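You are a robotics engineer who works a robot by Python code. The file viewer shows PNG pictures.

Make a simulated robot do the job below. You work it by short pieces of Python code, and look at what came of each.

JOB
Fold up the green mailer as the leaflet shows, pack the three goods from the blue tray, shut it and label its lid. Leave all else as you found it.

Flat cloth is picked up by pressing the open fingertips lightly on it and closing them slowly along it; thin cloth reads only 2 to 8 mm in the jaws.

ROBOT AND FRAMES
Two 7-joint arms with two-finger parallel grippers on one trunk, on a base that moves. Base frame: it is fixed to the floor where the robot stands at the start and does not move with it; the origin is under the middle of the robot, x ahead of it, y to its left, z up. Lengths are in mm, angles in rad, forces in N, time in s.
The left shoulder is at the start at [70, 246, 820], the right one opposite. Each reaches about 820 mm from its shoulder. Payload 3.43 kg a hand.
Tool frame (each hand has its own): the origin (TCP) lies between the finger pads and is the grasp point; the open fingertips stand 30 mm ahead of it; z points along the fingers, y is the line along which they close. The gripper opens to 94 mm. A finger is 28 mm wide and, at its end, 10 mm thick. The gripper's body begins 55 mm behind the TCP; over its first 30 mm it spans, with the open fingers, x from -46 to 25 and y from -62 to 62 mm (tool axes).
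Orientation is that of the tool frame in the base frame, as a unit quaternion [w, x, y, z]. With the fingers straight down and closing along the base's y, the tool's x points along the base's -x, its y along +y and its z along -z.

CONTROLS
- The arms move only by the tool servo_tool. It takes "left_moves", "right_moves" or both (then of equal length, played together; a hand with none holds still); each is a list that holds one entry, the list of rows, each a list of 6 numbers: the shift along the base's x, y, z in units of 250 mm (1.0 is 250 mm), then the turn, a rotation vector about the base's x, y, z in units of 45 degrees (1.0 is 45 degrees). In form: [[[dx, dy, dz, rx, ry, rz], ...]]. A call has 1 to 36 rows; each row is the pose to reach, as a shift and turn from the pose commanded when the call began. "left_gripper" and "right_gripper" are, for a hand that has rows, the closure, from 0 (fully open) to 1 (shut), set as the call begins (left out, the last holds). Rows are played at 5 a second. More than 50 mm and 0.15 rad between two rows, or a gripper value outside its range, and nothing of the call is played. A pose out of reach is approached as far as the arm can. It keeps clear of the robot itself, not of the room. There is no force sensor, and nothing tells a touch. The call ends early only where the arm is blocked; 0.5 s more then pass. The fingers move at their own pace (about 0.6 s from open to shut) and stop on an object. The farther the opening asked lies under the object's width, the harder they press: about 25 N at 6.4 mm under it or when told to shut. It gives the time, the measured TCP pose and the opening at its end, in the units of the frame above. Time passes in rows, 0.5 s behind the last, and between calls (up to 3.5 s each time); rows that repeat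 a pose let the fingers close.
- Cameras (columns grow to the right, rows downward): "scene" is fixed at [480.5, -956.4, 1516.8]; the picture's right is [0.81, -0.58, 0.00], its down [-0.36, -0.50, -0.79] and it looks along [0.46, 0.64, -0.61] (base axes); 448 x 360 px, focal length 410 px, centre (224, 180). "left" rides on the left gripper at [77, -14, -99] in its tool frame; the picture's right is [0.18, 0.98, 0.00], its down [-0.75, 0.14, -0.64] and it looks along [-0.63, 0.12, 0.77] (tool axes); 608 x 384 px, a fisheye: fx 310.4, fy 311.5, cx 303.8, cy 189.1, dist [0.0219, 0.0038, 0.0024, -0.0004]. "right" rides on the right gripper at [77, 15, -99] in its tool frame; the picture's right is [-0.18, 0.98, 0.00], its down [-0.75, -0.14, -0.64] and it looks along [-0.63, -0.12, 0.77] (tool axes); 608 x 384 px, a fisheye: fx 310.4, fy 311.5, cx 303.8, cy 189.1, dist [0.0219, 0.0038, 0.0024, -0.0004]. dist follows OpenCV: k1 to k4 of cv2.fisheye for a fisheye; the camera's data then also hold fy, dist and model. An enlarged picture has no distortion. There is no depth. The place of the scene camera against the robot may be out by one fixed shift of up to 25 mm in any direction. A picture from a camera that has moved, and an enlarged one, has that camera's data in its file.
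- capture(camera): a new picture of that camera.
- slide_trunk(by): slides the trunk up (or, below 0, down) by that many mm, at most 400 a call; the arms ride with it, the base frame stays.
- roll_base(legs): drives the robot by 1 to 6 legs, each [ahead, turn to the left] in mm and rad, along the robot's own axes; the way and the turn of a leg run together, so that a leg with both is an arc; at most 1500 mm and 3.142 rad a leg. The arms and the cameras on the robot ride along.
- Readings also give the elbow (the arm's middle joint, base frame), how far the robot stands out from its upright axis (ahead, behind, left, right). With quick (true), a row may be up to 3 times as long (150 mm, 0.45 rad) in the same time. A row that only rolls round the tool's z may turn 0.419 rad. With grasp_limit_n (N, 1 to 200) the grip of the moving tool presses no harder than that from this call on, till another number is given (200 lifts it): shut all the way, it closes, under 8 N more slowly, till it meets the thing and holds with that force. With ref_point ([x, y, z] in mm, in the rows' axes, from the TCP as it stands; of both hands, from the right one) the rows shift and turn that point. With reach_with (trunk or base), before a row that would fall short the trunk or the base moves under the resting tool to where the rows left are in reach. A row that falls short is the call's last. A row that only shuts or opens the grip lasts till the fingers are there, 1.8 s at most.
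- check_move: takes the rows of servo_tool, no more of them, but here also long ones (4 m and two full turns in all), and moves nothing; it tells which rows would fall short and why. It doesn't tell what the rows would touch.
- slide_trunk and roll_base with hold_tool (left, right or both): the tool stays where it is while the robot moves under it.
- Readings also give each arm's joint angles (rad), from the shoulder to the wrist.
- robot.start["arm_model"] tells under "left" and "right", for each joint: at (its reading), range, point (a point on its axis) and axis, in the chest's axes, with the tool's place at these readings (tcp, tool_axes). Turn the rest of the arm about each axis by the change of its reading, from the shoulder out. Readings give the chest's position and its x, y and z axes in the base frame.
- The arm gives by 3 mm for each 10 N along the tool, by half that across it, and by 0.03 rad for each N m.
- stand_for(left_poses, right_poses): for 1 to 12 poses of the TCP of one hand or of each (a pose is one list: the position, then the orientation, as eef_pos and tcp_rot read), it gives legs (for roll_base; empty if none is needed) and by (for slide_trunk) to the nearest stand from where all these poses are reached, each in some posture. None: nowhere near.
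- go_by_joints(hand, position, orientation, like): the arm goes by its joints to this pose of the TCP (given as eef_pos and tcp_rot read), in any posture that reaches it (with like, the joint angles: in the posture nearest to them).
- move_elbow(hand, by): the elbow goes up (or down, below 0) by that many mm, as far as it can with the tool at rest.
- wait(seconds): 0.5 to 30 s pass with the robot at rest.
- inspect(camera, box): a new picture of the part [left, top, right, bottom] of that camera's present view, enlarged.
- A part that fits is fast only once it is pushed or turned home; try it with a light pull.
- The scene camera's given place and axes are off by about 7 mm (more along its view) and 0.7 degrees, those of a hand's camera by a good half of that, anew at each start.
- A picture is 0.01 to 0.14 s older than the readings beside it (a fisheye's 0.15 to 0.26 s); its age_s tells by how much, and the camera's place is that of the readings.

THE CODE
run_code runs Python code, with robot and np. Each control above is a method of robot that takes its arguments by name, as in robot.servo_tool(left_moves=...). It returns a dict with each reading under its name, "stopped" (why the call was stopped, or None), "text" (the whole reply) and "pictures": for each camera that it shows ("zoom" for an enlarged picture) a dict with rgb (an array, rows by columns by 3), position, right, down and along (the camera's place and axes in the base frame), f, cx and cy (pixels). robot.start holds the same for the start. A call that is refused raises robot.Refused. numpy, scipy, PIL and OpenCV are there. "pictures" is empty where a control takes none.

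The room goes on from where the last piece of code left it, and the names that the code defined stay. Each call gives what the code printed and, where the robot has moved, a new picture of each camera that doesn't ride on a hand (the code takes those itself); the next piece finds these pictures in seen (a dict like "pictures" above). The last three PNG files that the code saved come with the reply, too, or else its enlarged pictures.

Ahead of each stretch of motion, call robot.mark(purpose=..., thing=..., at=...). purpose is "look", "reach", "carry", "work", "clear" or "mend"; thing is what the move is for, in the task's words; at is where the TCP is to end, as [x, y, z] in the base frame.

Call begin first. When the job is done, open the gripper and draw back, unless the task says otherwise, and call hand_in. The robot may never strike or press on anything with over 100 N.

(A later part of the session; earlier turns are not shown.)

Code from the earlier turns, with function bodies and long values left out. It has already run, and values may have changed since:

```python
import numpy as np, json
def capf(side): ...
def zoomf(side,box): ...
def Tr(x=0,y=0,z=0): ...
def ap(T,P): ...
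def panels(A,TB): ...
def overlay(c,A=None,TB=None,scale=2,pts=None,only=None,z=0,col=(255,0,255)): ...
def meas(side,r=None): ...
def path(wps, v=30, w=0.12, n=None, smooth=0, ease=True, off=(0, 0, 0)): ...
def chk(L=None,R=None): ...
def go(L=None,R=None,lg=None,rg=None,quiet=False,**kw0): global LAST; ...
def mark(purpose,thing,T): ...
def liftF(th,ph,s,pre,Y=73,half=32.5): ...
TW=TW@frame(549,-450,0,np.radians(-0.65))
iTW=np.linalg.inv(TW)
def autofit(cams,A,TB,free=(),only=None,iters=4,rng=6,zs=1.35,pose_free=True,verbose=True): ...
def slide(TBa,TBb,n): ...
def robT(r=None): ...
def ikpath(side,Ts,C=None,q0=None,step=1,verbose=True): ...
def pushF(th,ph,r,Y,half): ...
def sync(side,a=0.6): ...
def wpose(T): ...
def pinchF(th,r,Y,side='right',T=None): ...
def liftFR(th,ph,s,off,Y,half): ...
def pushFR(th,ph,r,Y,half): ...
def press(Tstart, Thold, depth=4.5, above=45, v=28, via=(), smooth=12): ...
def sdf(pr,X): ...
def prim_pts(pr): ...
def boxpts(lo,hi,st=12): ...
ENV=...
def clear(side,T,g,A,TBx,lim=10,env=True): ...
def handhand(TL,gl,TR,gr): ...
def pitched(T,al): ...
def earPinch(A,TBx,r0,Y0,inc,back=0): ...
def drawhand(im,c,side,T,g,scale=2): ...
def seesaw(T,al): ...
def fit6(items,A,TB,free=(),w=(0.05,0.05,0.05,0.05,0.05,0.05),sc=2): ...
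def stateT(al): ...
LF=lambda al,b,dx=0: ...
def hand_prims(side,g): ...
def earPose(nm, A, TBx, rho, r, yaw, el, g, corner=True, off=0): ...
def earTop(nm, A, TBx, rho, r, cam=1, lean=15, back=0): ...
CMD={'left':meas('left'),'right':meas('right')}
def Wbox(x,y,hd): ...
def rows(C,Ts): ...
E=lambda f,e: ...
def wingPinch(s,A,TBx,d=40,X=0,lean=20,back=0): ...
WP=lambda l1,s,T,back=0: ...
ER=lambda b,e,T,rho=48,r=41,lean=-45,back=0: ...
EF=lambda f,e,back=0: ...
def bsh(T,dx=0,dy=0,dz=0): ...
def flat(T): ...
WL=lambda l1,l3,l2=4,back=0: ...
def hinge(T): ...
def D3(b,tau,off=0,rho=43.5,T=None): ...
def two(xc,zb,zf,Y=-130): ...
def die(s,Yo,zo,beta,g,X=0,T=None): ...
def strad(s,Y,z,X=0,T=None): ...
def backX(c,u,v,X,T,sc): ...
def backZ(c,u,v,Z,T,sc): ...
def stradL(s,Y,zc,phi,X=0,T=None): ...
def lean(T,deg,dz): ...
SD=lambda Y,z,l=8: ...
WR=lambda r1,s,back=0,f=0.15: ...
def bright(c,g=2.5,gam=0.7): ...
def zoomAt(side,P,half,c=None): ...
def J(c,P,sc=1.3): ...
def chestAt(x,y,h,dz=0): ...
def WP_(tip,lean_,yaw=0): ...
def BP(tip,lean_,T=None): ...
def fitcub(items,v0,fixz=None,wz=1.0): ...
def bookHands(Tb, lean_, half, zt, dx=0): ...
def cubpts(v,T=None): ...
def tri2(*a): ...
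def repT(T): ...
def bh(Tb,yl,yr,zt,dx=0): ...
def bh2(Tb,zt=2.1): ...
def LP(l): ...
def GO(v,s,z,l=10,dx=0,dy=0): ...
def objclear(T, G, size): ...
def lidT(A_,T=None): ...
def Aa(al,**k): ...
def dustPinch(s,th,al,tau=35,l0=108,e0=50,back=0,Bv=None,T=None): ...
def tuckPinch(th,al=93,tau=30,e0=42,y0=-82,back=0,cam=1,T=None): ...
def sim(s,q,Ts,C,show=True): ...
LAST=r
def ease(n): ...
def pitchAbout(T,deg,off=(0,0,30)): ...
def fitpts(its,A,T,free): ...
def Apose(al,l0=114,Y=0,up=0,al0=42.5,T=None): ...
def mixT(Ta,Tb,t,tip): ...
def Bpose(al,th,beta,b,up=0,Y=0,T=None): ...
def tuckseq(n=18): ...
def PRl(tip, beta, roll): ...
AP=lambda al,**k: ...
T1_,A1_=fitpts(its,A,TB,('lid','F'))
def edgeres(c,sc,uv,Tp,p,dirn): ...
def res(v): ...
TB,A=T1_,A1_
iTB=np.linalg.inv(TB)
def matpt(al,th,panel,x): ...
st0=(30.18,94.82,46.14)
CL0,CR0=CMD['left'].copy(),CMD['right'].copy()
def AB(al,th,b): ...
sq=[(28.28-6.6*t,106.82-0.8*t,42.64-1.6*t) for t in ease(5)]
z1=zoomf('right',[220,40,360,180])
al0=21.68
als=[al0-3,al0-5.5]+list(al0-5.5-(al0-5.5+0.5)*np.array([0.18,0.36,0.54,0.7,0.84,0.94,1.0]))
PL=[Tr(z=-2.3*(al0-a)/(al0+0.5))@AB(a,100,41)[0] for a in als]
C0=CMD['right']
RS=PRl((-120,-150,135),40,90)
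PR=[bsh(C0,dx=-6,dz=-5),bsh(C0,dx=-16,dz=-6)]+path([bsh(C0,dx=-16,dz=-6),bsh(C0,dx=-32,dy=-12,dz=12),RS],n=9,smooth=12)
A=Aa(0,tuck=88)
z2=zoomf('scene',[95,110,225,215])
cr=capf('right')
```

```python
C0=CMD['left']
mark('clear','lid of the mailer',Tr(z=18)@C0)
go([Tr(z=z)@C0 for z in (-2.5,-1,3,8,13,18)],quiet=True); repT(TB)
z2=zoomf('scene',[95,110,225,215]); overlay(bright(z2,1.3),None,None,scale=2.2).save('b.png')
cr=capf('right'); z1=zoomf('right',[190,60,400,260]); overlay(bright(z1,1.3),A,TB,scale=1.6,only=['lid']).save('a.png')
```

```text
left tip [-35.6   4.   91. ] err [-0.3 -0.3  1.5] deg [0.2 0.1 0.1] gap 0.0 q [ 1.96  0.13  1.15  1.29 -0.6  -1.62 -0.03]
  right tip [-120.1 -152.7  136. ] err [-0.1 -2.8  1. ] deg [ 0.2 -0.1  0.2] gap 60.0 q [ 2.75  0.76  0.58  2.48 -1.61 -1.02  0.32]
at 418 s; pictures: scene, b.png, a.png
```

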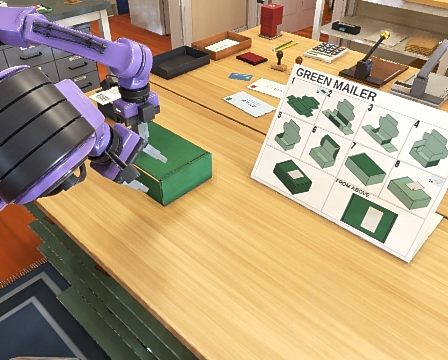

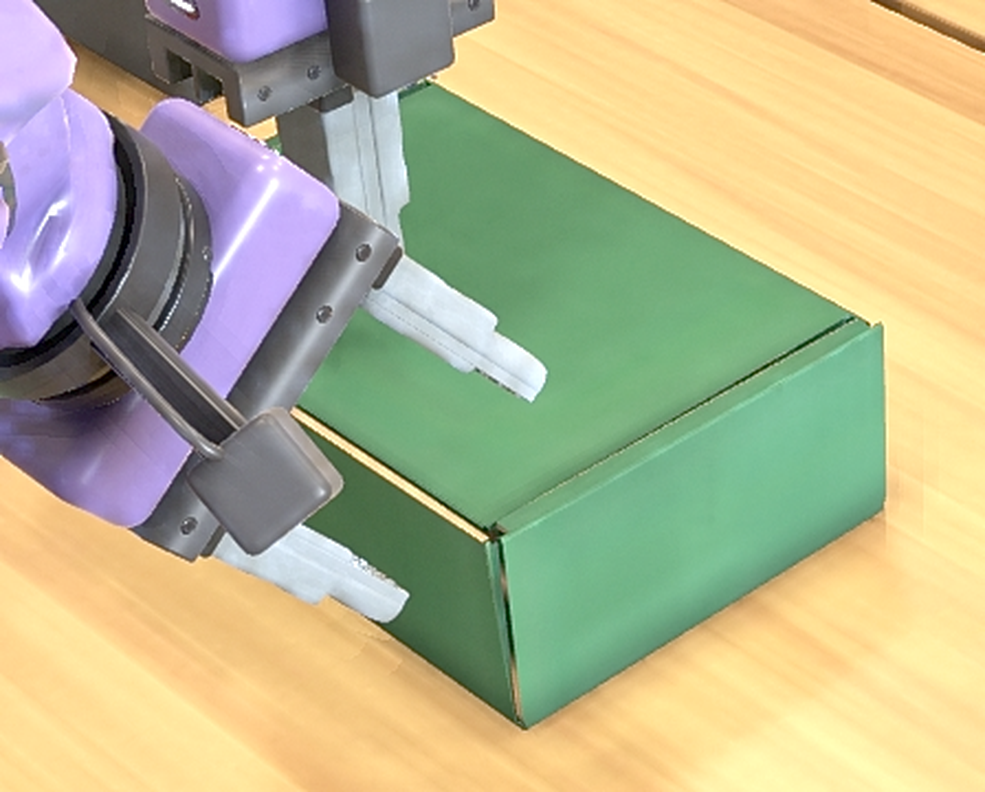

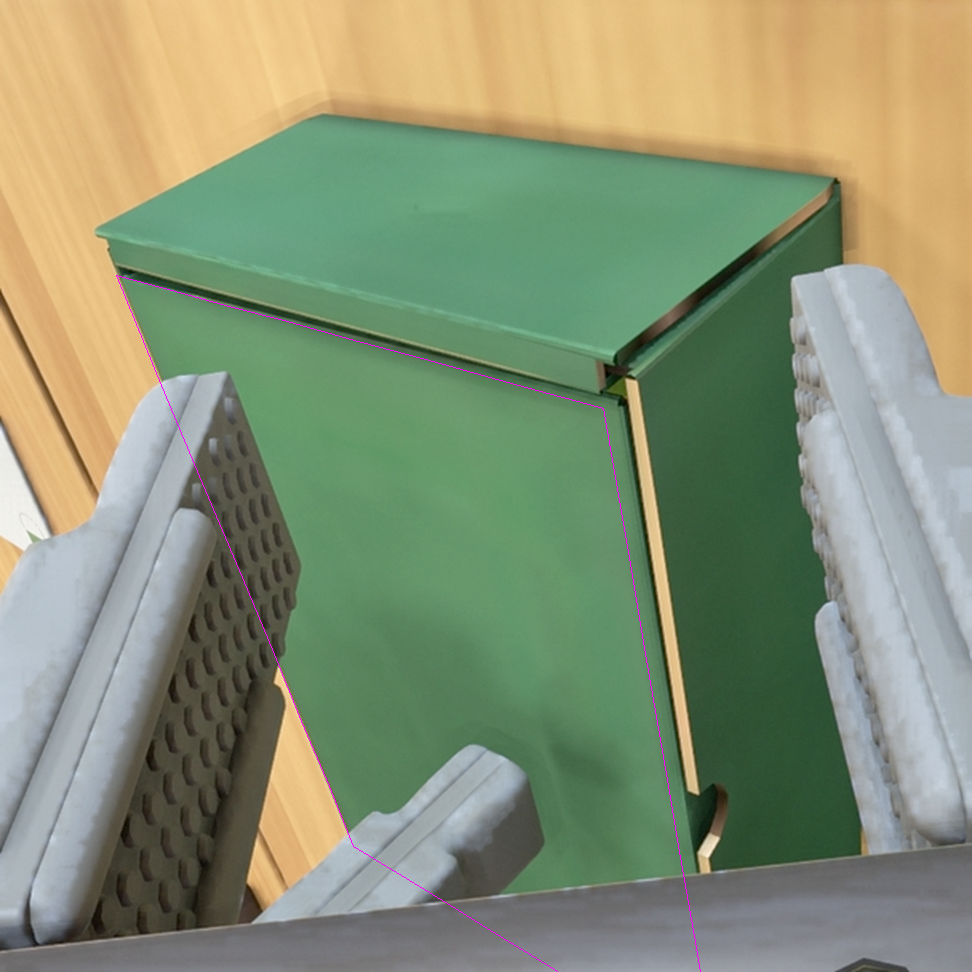

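```python
import inspect as _ins
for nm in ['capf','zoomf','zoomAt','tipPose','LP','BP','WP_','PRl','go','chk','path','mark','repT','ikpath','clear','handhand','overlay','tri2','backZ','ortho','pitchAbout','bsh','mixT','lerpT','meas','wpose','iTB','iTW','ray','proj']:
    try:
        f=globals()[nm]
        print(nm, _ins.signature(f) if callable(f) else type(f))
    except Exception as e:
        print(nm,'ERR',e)
print(ENV)
print(np.round(TW,3)); print(np.round(TB,3))
c=robot.capture(camera='scene')
from PIL import Image
Image.fromarray(c['pictures']['scene']['rgb']).resize((1344,1080),Image.LANCZOS).save('a.png')
cl=capf('left'); cr=capf('right')
Image.fromarray(cl['rgb']).resize((1216,768),Image.LANCZOS).save('b.png')
Image.fromarray(cr['rgb']).resize((1216,768),Image.LANCZOS).save('c.png')
```

```text
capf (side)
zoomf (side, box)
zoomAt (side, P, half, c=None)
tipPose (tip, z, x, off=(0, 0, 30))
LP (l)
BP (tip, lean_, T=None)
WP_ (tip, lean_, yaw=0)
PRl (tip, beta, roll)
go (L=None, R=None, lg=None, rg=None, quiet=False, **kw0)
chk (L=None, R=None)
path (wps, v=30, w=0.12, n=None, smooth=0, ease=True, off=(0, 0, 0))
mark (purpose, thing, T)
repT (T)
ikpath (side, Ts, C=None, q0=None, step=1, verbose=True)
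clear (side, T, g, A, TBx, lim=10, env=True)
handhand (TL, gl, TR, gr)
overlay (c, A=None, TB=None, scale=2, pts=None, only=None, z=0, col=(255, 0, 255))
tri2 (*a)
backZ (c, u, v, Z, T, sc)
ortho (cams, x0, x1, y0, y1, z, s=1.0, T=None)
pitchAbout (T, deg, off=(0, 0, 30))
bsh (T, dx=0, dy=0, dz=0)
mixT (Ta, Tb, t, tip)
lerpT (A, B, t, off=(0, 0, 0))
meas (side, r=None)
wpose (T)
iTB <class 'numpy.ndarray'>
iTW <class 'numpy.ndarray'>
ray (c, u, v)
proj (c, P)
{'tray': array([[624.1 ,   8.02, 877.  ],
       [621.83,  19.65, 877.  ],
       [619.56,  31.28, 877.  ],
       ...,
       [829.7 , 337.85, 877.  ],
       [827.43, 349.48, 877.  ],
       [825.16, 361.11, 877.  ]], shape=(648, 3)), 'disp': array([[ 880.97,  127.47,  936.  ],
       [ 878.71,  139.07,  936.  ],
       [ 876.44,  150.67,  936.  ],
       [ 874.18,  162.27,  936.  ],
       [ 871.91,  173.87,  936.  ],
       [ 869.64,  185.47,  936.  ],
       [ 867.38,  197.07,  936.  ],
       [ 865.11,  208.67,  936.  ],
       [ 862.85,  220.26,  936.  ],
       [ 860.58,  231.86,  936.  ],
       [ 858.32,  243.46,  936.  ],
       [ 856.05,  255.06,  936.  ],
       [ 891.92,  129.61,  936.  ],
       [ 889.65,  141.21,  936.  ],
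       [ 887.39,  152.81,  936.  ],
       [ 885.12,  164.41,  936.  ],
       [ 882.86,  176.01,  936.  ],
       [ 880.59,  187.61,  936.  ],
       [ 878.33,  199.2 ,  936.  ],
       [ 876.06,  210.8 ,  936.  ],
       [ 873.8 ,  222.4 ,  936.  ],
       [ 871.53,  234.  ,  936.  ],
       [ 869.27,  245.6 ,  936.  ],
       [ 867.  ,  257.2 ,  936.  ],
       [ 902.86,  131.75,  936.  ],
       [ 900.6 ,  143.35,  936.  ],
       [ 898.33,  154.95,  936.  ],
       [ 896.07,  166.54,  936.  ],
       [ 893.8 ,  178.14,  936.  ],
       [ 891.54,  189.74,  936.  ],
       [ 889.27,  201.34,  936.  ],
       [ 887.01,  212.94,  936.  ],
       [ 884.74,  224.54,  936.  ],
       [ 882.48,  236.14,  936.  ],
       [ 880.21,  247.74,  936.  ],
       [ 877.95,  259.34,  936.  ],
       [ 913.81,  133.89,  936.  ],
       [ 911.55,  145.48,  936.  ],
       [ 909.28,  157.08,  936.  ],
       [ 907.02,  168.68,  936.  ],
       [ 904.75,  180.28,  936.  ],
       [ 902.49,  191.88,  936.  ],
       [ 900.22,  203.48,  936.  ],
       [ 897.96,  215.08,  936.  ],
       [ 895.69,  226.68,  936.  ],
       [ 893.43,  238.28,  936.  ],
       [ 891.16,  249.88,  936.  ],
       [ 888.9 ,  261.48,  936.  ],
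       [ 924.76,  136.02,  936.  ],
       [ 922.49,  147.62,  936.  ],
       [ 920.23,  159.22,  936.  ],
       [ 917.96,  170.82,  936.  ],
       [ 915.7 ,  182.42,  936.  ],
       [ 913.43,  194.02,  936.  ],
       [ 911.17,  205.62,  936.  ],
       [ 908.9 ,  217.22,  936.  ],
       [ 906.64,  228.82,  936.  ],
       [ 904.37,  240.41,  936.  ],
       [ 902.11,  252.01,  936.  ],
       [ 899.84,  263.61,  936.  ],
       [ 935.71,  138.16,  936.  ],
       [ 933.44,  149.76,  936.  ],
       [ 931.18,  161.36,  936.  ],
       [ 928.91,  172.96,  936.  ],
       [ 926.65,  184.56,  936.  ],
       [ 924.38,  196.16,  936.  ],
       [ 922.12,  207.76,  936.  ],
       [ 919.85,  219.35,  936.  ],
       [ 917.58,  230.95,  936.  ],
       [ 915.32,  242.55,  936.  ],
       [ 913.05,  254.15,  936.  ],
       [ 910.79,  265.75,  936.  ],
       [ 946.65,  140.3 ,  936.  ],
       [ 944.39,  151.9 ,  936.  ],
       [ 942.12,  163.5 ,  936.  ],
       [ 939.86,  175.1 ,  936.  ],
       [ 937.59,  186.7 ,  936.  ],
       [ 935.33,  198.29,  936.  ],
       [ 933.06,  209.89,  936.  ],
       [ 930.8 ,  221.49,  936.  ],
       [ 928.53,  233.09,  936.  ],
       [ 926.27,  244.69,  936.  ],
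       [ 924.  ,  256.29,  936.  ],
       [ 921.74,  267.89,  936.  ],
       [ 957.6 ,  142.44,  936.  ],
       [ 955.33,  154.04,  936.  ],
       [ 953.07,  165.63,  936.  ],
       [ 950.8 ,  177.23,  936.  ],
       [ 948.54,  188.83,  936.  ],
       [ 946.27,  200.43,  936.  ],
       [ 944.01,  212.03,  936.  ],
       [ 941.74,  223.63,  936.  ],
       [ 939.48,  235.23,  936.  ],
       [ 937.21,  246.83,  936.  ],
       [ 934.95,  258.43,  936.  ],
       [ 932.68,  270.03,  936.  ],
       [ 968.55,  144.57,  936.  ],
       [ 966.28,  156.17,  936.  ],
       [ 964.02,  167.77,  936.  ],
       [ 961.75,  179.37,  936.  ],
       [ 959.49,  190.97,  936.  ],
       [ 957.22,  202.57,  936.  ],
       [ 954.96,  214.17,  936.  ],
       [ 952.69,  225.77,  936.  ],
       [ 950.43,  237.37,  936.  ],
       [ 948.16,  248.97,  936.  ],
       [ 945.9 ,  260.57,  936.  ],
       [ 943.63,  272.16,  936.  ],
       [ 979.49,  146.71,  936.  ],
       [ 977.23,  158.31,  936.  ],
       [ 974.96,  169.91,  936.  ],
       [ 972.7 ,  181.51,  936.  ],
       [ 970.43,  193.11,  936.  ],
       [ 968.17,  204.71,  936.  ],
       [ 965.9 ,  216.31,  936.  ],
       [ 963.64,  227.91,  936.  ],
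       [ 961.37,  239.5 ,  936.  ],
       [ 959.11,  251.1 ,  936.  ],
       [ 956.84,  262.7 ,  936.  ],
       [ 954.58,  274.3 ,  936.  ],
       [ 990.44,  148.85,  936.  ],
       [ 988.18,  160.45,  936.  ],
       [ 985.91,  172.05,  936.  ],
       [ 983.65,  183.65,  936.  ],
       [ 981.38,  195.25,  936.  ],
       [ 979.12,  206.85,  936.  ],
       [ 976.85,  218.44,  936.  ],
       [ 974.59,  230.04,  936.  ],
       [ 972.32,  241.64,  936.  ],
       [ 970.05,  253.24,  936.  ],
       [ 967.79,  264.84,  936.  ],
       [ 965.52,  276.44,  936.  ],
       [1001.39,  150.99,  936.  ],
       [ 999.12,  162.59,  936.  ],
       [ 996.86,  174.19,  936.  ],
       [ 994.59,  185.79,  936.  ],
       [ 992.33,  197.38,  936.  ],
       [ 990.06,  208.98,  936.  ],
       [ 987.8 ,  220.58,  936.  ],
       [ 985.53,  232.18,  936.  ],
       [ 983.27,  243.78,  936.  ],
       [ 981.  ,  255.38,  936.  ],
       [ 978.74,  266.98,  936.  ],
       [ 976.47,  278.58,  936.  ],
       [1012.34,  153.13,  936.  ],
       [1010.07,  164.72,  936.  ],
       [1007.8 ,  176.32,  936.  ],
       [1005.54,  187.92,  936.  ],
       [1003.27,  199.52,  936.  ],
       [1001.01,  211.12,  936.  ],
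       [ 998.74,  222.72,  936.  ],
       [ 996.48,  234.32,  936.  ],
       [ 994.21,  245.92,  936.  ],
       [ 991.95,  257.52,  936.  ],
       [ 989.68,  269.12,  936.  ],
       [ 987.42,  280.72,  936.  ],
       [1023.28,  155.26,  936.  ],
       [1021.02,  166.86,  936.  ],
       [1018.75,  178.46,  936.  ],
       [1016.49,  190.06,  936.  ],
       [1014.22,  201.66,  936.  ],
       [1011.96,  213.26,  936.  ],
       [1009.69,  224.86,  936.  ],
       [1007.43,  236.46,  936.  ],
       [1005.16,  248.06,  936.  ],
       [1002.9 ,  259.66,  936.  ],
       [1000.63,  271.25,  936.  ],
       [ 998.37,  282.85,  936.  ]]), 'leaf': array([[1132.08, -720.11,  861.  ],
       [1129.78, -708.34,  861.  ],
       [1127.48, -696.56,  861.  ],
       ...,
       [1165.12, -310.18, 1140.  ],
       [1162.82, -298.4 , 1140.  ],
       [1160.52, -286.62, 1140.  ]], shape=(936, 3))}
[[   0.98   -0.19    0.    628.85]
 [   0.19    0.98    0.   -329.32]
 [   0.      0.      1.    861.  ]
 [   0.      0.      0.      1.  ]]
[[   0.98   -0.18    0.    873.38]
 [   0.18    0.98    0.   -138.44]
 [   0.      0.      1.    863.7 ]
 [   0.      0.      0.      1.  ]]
at 418 s; pictures: a.png, b.png, c.png
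```

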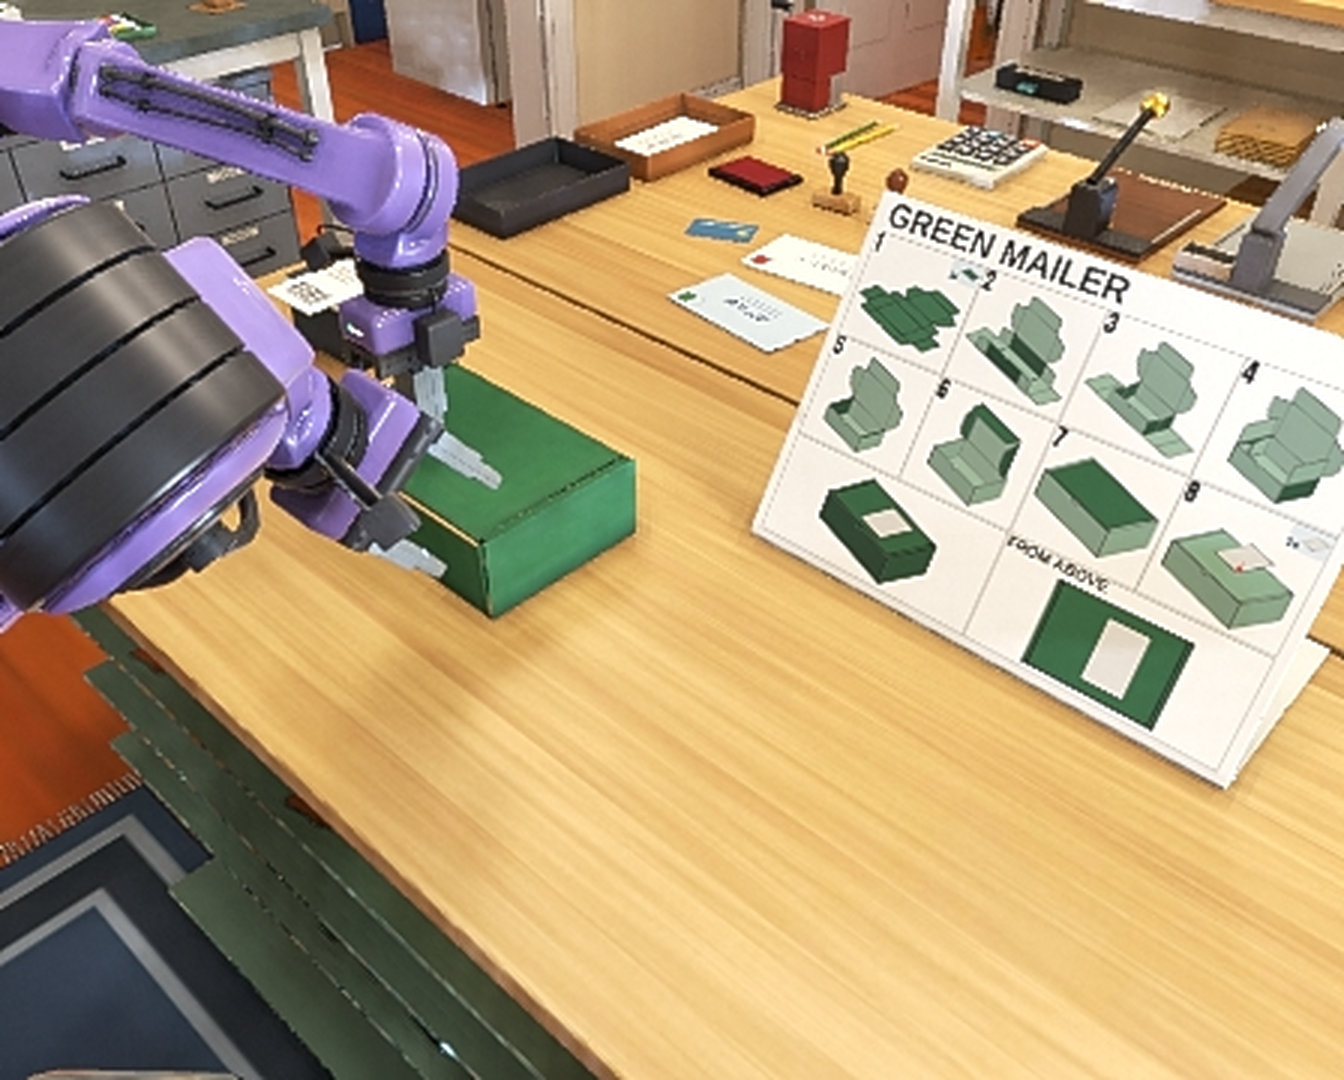

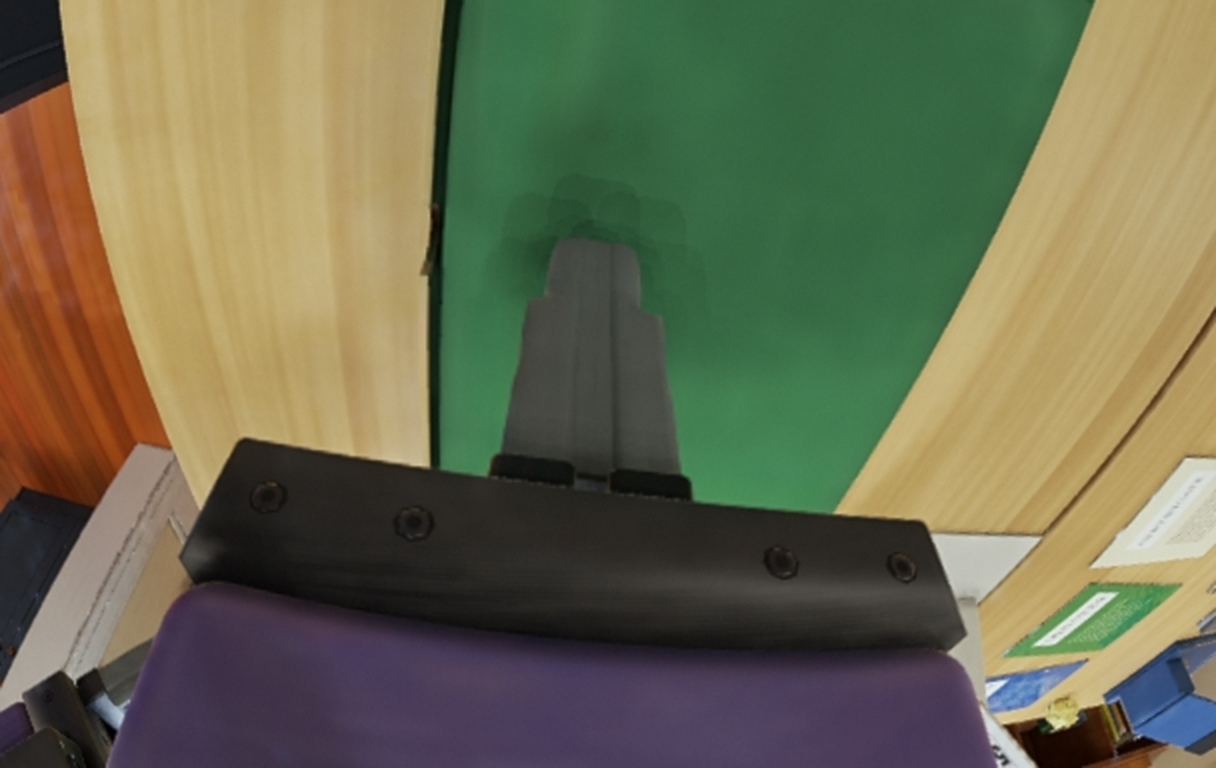

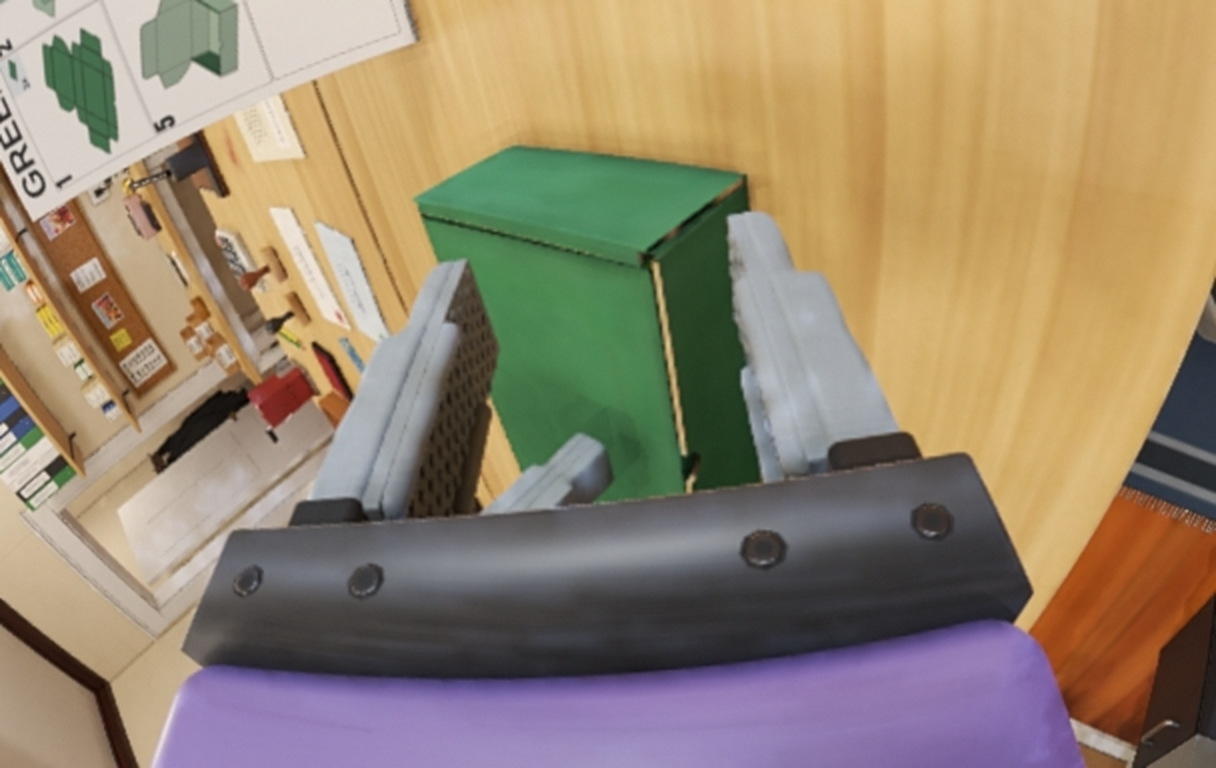

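```python
z1=zoomf('scene',[80,70,140,130])
Image.fromarray(z1['rgb']).resize((900,900),Image.LANCZOS).save('a.png')
z2=zoomf('scene',[330,160,448,260])
Image.fromarray(z2['rgb']).resize((1180,1000),Image.LANCZOS).save('b.png')
np.set_printoptions(suppress=True,precision=2)
for s in ['left','right']:
    print(s); print(iTW@CMD[s]); print(iTW@meas(s))
print(iTW@WP_((300,400,100),0,0))
print(iTW@WP_((300,400,100),0,-90))
print(iTW@WP_((300,400,100),30,-90))
print(iTB@PRl((0,0,100),86,-90))
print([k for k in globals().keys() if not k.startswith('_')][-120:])
```

```text
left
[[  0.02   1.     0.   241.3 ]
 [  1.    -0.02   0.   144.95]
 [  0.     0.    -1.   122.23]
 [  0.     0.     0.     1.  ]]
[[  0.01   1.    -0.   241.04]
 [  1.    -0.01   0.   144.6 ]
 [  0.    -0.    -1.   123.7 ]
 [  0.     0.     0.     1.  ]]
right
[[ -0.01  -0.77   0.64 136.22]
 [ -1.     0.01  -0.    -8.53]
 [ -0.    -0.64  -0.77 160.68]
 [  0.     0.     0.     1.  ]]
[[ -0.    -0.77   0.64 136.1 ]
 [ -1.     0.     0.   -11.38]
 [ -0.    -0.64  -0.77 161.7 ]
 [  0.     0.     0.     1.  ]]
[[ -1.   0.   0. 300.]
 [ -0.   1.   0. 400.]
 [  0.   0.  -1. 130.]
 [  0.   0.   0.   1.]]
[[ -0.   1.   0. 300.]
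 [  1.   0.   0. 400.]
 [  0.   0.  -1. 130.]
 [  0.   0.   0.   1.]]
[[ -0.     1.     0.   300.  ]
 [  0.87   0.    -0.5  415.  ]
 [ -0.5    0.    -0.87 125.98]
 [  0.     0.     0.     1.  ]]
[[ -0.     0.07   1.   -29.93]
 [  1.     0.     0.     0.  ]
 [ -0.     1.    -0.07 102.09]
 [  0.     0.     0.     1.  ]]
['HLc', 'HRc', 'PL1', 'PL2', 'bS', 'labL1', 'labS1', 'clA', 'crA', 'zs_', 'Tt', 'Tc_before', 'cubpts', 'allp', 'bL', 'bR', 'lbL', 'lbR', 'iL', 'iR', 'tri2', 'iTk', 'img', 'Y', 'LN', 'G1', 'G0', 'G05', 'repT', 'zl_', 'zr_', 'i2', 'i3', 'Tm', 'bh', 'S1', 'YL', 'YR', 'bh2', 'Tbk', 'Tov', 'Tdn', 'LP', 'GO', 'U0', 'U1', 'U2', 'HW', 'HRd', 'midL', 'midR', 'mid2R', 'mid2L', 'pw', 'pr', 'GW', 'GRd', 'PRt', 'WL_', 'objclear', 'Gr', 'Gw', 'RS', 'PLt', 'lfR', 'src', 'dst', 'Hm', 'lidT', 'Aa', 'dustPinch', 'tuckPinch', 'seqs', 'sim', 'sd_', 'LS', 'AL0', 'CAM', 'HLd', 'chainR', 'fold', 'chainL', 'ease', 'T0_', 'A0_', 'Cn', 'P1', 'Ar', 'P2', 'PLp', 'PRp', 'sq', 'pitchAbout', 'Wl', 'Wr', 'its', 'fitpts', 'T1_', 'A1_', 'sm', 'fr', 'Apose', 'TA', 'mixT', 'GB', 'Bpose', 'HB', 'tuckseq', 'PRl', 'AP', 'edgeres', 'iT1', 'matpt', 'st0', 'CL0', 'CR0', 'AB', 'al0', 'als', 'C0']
at 418 s; pictures: a.png, b.png
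```

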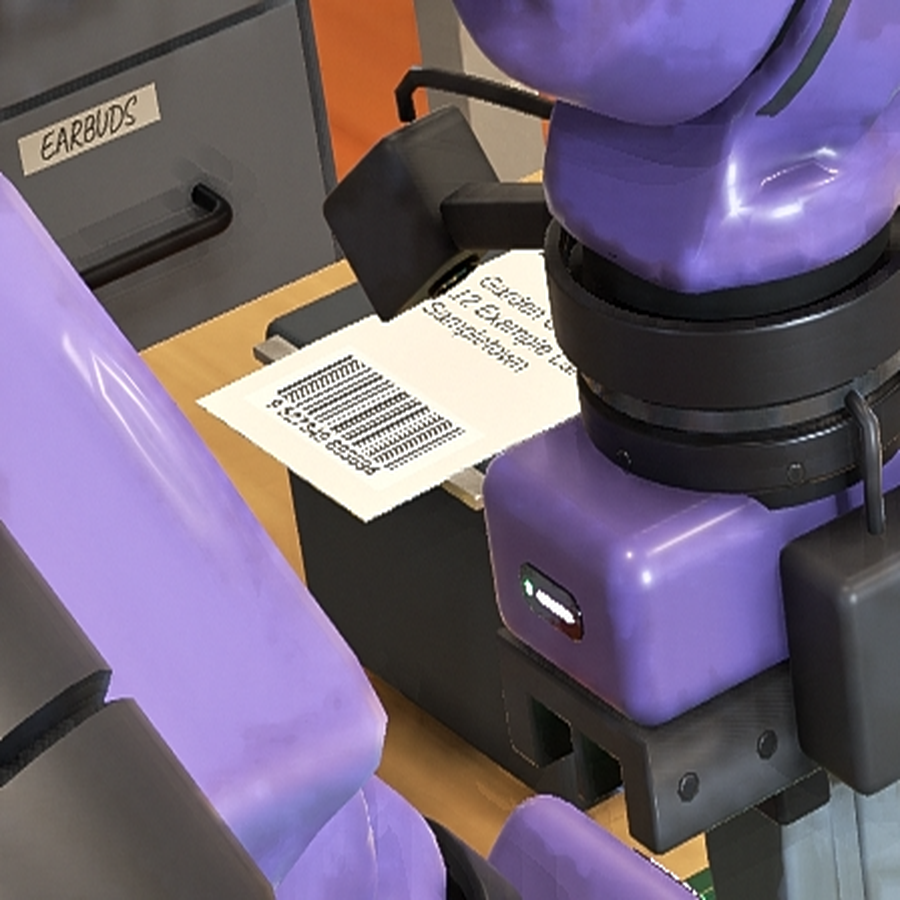

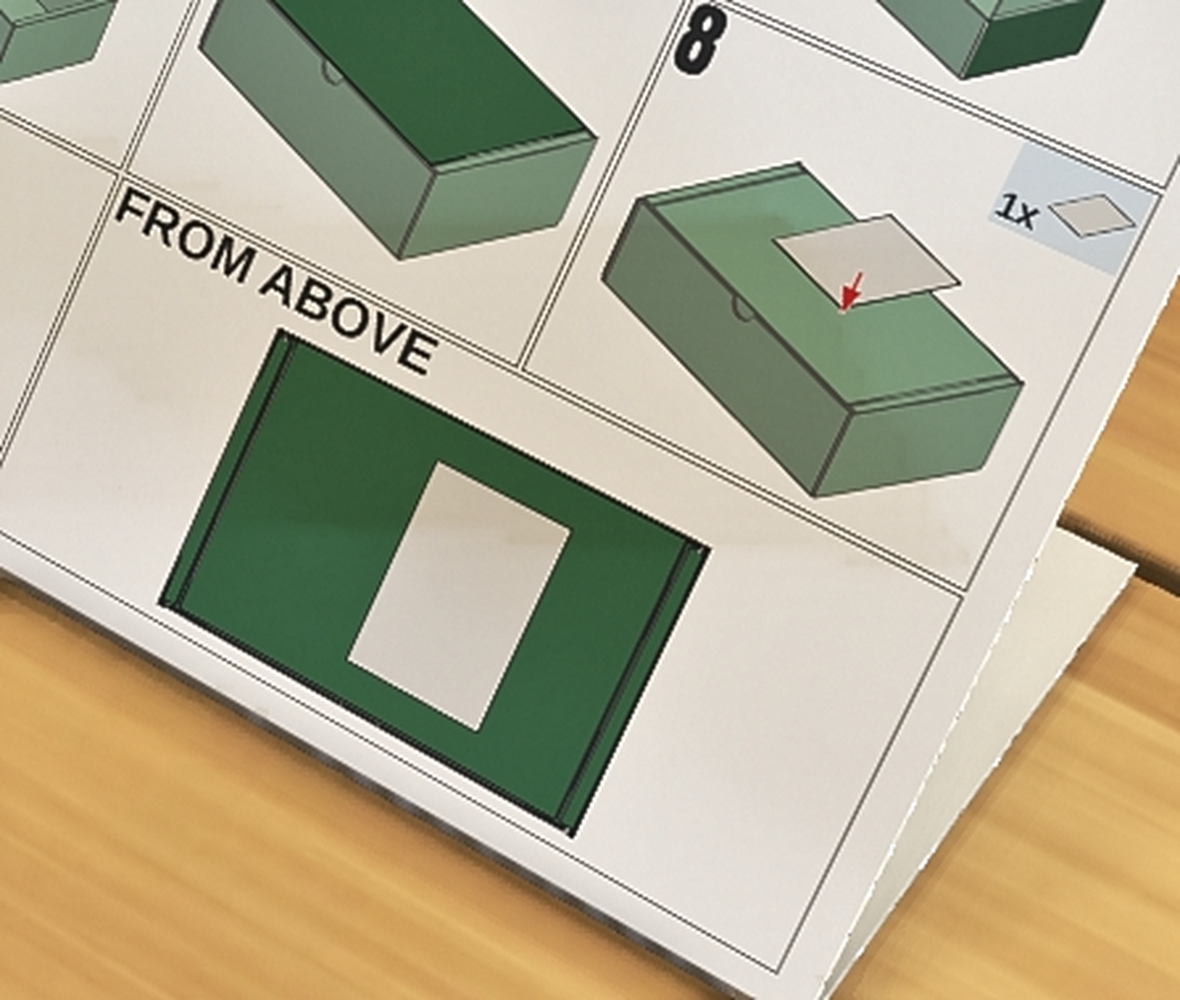

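```python
def WL(tip,beta,yaw=0):
    b=np.radians(beta); y=np.radians(yaw)
    Rz=np.array([[np.cos(y),-np.sin(y),0],[np.sin(y),np.cos(y),0],[0,0,1]])
    z=Rz@np.array([np.sin(b),0,-np.cos(b)]); x=Rz@np.array([0,1.,0]); yy=np.cross(z,x)
    T=np.eye(4); T[:3,0]=x;T[:3,1]=yy;T[:3,2]=z; T[:3,3]=np.array(tip)-30*z
    return TW@T
Acl=Aa(0,tuck=88)
Lw=[CMD['left'],WL((245,200,135),18),WL((255,340,150),55),WL((268,455,112),76)]
Lp=path(Lw,v=34,w=0.13,smooth=1)
print(len(Lp))
for T in Lp: print(repT(T), clear('left',T,30,Acl,TB,lim=25))
print(chk(L=Lp))
more=path([Lp[-1],WL((300,478,76),84),WL((341,478,69.7),84)],v=20)
for T in more: print(repT(T), clear('left',T,30,Acl,TB,lim=25))
r=ikpath('left',Lp+more)
```

```text
-81.6  -12.5] err [-2.8 -0.  -1. ] deg [-0.1  0.2 -0.2] gap 60.0 q [ 2.75  0.76  0.58  2.48 -1.61 -1.02  0.32]
None {'f-|lid': 24}
  left tip [-29.9  -5.7  50.5] err [-0.3 -0.  -1.5] deg [ 0.1  0.3 -0.1] gap 0.0 q [ 1.96  0.13  1.15  1.29 -0.6  -1.62 -0.03]
  right tip [-186.6  -81.3   -8.2] err [-2.8  0.1 -1. ] deg [-0.1  0.2 -0.2] gap 60.0 q [ 2.75  0.76  0.58  2.48 -1.61 -1.02  0.32]
None {}
  left tip [-46.3 -12.1  62.1] err [-0.3  0.1 -1.5] deg [ 0.1  0.3 -0.1] gap 0.0 q [ 1.96  0.13  1.15  1.29 -0.6  -1.62 -0.03]
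  right tip [-202.6  -82.6   -3.6] err [-2.8  0.1 -1. ] deg [-0.1  0.2 -0.2] gap 60.0 q [ 2.75  0.76  0.58  2.48 -1.61 -1.02  0.32]
None {}
  left tip [-66.4 -19.8  67.5] err [-0.3  0.3 -1.5] deg [ 0.1  0.3 -0. ] gap 0.0 q [ 1.96  0.13  1.15  1.29 -0.6  -1.62 -0.03]
  right tip [-222.5  -83.6   -5.1] err [-2.8  0.2 -1. ] deg [-0.1  0.3 -0.1] gap 60.0 q [ 2.75  0.76  0.58  2.48 -1.61 -1.02  0.32]
None {}
  left tip [-90.6 -26.6  65.9] err [-0.3  0.4 -1.4] deg [0.1 0.3 0. ] gap 0.0 q [ 1.96  0.13  1.15  1.29 -0.6  -1.62 -0.03]
  right tip [-246.7  -82.   -13.4] err [-2.8  0.4 -1. ] deg [-0.1  0.3 -0.1] gap 60.0 q [ 2.75  0.76  0.58  2.48 -1.61 -1.02  0.32]
None {}
  left tip [-116.3  -33.8   63.4] err [-0.3  0.6 -1.4] deg [0.1 0.3 0. ] gap 0.0 q [ 1.96  0.13  1.15  1.29 -0.6  -1.62 -0.03]
  right tip [-272.4  -79.4  -21.9] err [-2.8  0.5 -0.9] deg [-0.1  0.3 -0.1] gap 60.0 q [ 2.75  0.76  0.58  2.48 -1.61 -1.02  0.32]
None {}
  left tip [-142.9  -41.    60. ] err [-0.3  0.8 -1.3] deg [0.1 0.3 0.1] gap 0.0 q [ 1.96  0.13  1.15  1.29 -0.6  -1.62 -0.03]
  right tip [-299.   -75.8  -30.3] err [-2.8  0.6 -0.9] deg [-0.1  0.3 -0. ] gap 60.0 q [ 2.75  0.76  0.58  2.48 -1.61 -1.02  0.32]
None {}
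  left tip [-169.4  -47.9   55.7] err [-0.3  0.9 -1.2] deg [0.1 0.3 0.1] gap 0.0 q [ 1.96  0.13  1.15  1.29 -0.6  -1.62 -0.03]
  right tip [-325.5  -71.4  -38.1] err [-2.8  0.7 -0.8] deg [-0.1  0.3 -0. ] gap 60.0 q [ 2.75  0.76  0.58  2.48 -1.61 -1.02  0.32]
None {}
  left tip [-195.2  -54.1   50.8] err [-0.3  1.1 -1.1] deg [0.1 0.2 0.1] gap 0.0 q [ 1.96  0.13  1.15  1.29 -0.6  -1.62 -0.03]
  right tip [-351.3  -66.3  -45.2] err [-2.8  0.8 -0.7] deg [-0.1  0.3  0. ] gap 60.0 q [ 2.75  0.76  0.58  2.48 -1.61 -1.02  0.32]
None {}
  left tip [-222.1  -49.6   38.7] err [-0.3  1.1 -1. ] deg [0.1 0.2 0.2] gap 0.0 q [ 1.96  0.13  1.15  1.29 -0.6  -1.62 -0.03]
  right tip [-378.2  -53.6  -57.9] err [-2.8  0.8 -0.6] deg [-0.1  0.3  0. ] gap 60.0 q [ 2.75  0.76  0.58  2.48 -1.61 -1.02  0.32]
None {}
  left tip [-246.8  -44.    28.6] err [-0.3  1.2 -0.9] deg [0.1 0.2 0.2] gap 0.0 q [ 1.96  0.13  1.15  1.29 -0.6  -1.62 -0.03]
  right tip [-402.9  -40.3  -68.1] err [-2.8  0.9 -0.6] deg [-0.1  0.3  0.1] gap 60.0 q [ 2.75  0.76  0.58  2.48 -1.61 -1.02  0.32]
None {}
  left tip [-269.4  -37.8   20.3] err [-0.3  1.3 -0.8] deg [0.1 0.2 0.2] gap 0.0 q [ 1.96  0.13  1.15  1.29 -0.6  -1.62 -0.03]
  right tip [-425.5  -27.2  -75.8] err [-2.8  0.9 -0.5] deg [-0.1  0.3  0.1] gap 60.0 q [ 2.75  0.76  0.58  2.48 -1.61 -1.02  0.32]
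None {}
  left tip [-290.3  -31.2   13.7] err [-0.3  1.3 -0.7] deg [0.1 0.2 0.2] gap 0.0 q [ 1.96  0.13  1.15  1.29 -0.6  -1.62 -0.03]
  right tip [-446.4  -14.2  -81.5] err [-2.8  0.9 -0.4] deg [-0.1  0.3  0.1] gap 60.0 q [ 2.75  0.76  0.58  2.48 -1.61 -1.02  0.32]
None {}
  left tip [-310.3  -24.3    8.2] err [-0.3  1.4 -0.6] deg [0.1 0.2 0.2] gap 0.0 q [ 1.96  0.13  1.15  1.29 -0.6  -1.62 -0.03]
  right tip [-466.4   -1.3  -85.7] err [-2.8  1.  -0.4] deg [-0.1  0.3  0.1] gap 60.0 q [ 2.75  0.76  0.58  2.48 -1.61 -1.02  0.32]
None {}
check: every row is in reach
{'stopped': None, 'text': 'every row is in reach', 'every row is in reach': '', 'pictures': {}}
  left tip [-315.8  -16.6   -2. ] err [-0.3  1.4 -0.6] deg [0.1 0.2 0.2] gap 0.0 q [ 1.96  0.13  1.15  1.29 -0.6  -1.62 -0.03]
  right tip [-471.9    9.5  -95.2] err [-2.8  1.  -0.3] deg [-0.1  0.3  0.1] gap 60.0 q [ 2.75  0.76  0.58  2.48 -1.61 -1.02  0.32]
None {}
  left tip [-322.5   -6.6  -13.6] err [-0.3  1.4 -0.5] deg [0.1 0.2 0.2] gap 0.0 q [ 1.96  0.13  1.15  1.29 -0.6  -1.62 -0.03]
  right tip [-478.6   23.3 -105.6] err [-2.8  1.  -0.3] deg [-0.1  0.3  0.1] gap 60.0 q [ 2.75  0.76  0.58  2.48 -1.61 -1.02  0.32]
None {}
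  left tip [-330.3    6.3  -26.1] err [-0.3  1.4 -0.4] deg [0.1 0.2 0.2] gap 0.0 q [ 1.96  0.13  1.15  1.29 -0.6  -1.62 -0.03]
  right tip [-486.4   40.5 -116.6] err [-2.8  1.  -0.3] deg [-0.1  0.2  0.2] gap 60.0 q [ 2.75  0.76  0.58  2.48 -1.61 -1.02  0.32]
None {'body|tray': 23}
  left tip [-333.3   12.   -42.2] err [-0.3  1.4 -0.4] deg [0.1 0.2 0.2] gap 0.0 q [ 1.96  0.13  1.15  1.29 -0.6  -1.62 -0.03]
  right tip [-489.4   47.8 -132.1] err [-2.8  1.  -0.2] deg [-0.1  0.2  0.2] gap 60.0 q [ 2.75  0.76  0.58  2.48 -1.61 -1.02  0.32]
None {'f+|disp': 25, 'body|tray': 14, 'wrist|tray': 21}
  left tip [-333.3   12.8  -58.4] err [-0.3  1.4 -0.4] deg [0.1 0.2 0.2] gap 0.0 q [ 1.96  0.13  1.15  1.29 -0.6  -1.62 -0.03]
  right tip [-489.4   48.6 -148.3] err [-2.8  1.  -0.2] deg [-0.1  0.2  0.2] gap 60.0 q [ 2.75  0.76  0.58  2.48 -1.61 -1.02  0.32]
None {'f+|disp': 12, 'f-|disp': 19, 'body|tray': 12, 'wrist|tray': 19}
  left tip [-333.3   13.4  -72. ] err [-0.3  1.4 -0.4] deg [0.1 0.2 0.2] gap 0.0 q [ 1.96  0.13  1.15  1.29 -0.6  -1.62 -0.03]
  right tip [-489.4   49.3 -161.8] err [-2.8  1.  -0.2] deg [-0.1  0.2  0.2] gap 60.0 q [ 2.75  0.76  0.58  2.48 -1.61 -1.02  0.32]
None {'f+|disp': 9, 'f-|disp': 18, 'body|tray': 10, 'wrist|tray': 17}
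left [ 2.06  0.22  1.15  1.47 -0.69 -1.55  0.03] err 0.0 0.0 mg 0.63 sv 0.37 wrist [521.   5.  52.] elbow [346. 285. 115.]
left [ 2.1   0.29  1.14  1.59 -0.79 -1.51  0.08] err 0.0 0.0 mg 0.69 sv 0.39 wrist [503.  19.  61.] elbow [337. 304. 126.]
left [ 2.15  0.37  1.15  1.7  -0.9  -1.48  0.14] err 0.0 0.0 mg 0.77 sv 0.4 wrist [483.  35.  69.] elbow [327. 325. 134.]
left [ 2.17  0.45  1.15  1.82 -1.03 -1.46  0.2 ] err 0.0 0.0 mg 0.69 sv 0.42 wrist [462.  54.  70.] elbow [317. 349. 136.]
left [ 2.18  0.56  1.14  1.95 -1.2  -1.45  0.27] err 0.0 0.0 mg 0.56 sv 0.43 wrist [440.  77.  62.] elbow [306. 377. 132.]
left [ 2.18  0.67  1.14  2.08 -1.38 -1.45  0.35] err 0.0 0.0 mg 0.43 sv 0.44 wrist [419. 101.  51.] elbow [293. 405. 122.]
left [ 2.16  0.79  1.13  2.2  -1.57 -1.47  0.41] err 0.0 0.0 mg 0.32 sv 0.43 wrist [398. 127.  38.] elbow [278. 433. 106.]
left [ 2.13  0.92  1.12  2.3  -1.77 -1.49  0.44] err 0.0 0.0 mg 0.21 sv 0.38 wrist [379. 153.  22.] elbow [260. 460.  86.]
left [ 2.08  1.05  1.11  2.39 -1.97 -1.5   0.45] err 0.0 0.0 mg 0.12 sv 0.34 wrist [363. 178.   5.] elbow [238. 484.  64.]
left [ 2.01  1.17  1.09  2.44 -2.19 -1.45  0.43] err 0.0 0.0 mg 0.08 sv 0.31 wrist [355. 204. -20.] elbow [214. 503.  39.]
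left [ 1.94  1.29  1.06  2.46 -2.41 -1.38  0.4 ] err 0.0 0.0 mg 0.05 sv 0.3 wrist [348. 228. -43.] elbow [188. 517.  19.]
left [ 1.88  1.38  1.04  2.46 -2.62 -1.29  0.39] err 0.0 0.0 mg 0.05 sv 0.29 wrist [343. 251. -65.] elbow [164. 526.   4.]
left [ 1.83  1.46  1.02  2.45 -2.81 -1.21  0.41] err 0.0 0.0 mg 0.05 sv 0.29 wrist [339. 272. -86.] elbow [142. 532.  -6.]
left [ 1.76  1.52  1.01  2.44 -2.86 -1.13  0.45] err 22.0 0.14 mg 0.0 sv 0.29 wrist [ 335.  290. -105.] elbow [124. 535. -13.]
left [ 1.69  1.51  1.04  2.4  -2.86 -1.13  0.52] err 37.7 0.24 mg 0.0 sv 0.3 wrist [ 339.  294. -121.] elbow [129. 534. -15.]
left [ 1.6   1.48  1.07  2.36 -2.86 -1.13  0.6 ] err 55.3 0.35 mg 0.0 sv 0.31 wrist [ 342.  298. -139.] elbow [135. 533. -18.]
left [ 1.55  1.45  1.06  2.31 -2.86 -1.16  0.71] err 74.4 0.47 mg 0.0 sv 0.32 wrist [ 345.  301. -160.] elbow [143. 531. -21.]
left [ 1.55  1.4   1.05  2.25 -2.86 -1.17  0.76] err 79.4 0.5 mg 0.0 sv 0.34 wrist [ 359.  303. -170.] elbow [157. 527. -22.]
left [ 1.58  1.35  1.02  2.18 -2.86 -1.15  0.78] err 77.1 0.49 mg 0.0 sv 0.35 wrist [ 376.  305. -173.] elbow [172. 523. -20.]
left [ 1.65  1.3   0.95  2.13 -2.86 -1.15  0.82] err 75.1 0.48 mg 0.0 sv 0.35 wrist [ 389.  306. -176.] elbow [185. 519. -16.]
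at 418 s; pictures: scene
```

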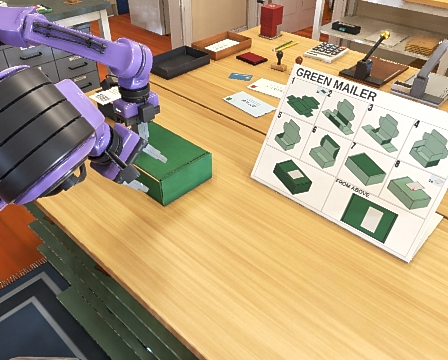

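```python
am=robot.start['arm_model']['left']
print({k:(v if k not in('joints',) else None) for k,v in am.items()} if isinstance(am,dict) else am)
print(am)
print(chk(L=Lp+more))
print(LAST.keys())
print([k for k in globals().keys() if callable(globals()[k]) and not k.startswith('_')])
```

```text
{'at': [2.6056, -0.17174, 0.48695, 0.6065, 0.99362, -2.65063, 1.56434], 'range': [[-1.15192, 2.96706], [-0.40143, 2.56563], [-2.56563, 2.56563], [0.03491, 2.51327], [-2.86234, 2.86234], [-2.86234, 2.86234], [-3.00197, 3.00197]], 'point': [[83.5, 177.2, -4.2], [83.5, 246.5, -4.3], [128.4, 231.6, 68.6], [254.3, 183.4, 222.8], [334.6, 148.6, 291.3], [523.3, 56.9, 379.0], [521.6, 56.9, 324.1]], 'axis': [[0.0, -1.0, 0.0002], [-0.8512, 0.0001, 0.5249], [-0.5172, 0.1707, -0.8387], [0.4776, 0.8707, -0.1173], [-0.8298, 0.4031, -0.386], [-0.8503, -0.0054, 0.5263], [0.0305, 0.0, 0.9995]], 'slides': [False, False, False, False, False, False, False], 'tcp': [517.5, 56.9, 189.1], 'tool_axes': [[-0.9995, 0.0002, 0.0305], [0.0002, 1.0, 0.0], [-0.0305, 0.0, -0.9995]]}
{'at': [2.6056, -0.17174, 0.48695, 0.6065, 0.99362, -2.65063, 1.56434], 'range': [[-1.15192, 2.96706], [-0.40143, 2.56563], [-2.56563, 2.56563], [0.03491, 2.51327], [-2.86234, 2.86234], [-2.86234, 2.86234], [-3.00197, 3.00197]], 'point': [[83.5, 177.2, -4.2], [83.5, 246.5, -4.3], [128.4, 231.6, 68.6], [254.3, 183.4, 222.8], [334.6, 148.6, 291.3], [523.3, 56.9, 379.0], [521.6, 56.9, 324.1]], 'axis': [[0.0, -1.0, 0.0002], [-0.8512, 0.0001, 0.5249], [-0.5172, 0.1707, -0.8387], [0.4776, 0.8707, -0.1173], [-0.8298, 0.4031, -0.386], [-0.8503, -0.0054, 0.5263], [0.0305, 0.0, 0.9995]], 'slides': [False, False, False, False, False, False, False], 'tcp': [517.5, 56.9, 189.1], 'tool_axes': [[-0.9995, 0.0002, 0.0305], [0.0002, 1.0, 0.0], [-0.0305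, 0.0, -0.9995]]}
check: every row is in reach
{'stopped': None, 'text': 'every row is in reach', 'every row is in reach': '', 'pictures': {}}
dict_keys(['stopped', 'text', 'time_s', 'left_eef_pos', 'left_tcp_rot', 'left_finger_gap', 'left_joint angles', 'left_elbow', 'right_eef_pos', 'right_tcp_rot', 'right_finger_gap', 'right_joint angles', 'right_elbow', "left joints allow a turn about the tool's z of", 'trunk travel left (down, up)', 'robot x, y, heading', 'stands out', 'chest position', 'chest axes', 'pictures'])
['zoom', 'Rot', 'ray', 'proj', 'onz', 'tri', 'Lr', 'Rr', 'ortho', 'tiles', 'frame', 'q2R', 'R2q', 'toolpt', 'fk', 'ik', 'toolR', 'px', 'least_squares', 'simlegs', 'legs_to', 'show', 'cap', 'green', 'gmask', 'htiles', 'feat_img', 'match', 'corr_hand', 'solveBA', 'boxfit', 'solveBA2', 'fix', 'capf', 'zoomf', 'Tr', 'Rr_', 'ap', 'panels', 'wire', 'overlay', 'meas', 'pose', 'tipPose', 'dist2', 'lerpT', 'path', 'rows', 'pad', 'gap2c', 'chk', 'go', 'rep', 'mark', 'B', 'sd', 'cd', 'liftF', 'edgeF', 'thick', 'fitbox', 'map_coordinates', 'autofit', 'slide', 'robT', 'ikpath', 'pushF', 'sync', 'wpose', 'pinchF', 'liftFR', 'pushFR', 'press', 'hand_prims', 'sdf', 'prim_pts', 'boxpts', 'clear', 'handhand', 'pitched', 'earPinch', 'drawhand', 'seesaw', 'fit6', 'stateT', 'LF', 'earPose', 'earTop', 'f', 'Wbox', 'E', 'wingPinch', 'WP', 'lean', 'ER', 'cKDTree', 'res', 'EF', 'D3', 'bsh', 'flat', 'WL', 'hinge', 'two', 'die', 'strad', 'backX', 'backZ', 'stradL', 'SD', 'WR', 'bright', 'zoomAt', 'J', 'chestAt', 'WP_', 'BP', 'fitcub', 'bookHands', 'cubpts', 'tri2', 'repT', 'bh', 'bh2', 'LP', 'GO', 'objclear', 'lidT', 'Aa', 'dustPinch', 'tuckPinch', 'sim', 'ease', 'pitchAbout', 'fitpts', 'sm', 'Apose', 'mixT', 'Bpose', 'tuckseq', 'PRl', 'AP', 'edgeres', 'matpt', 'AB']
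at 418 s; pictures: scene
```

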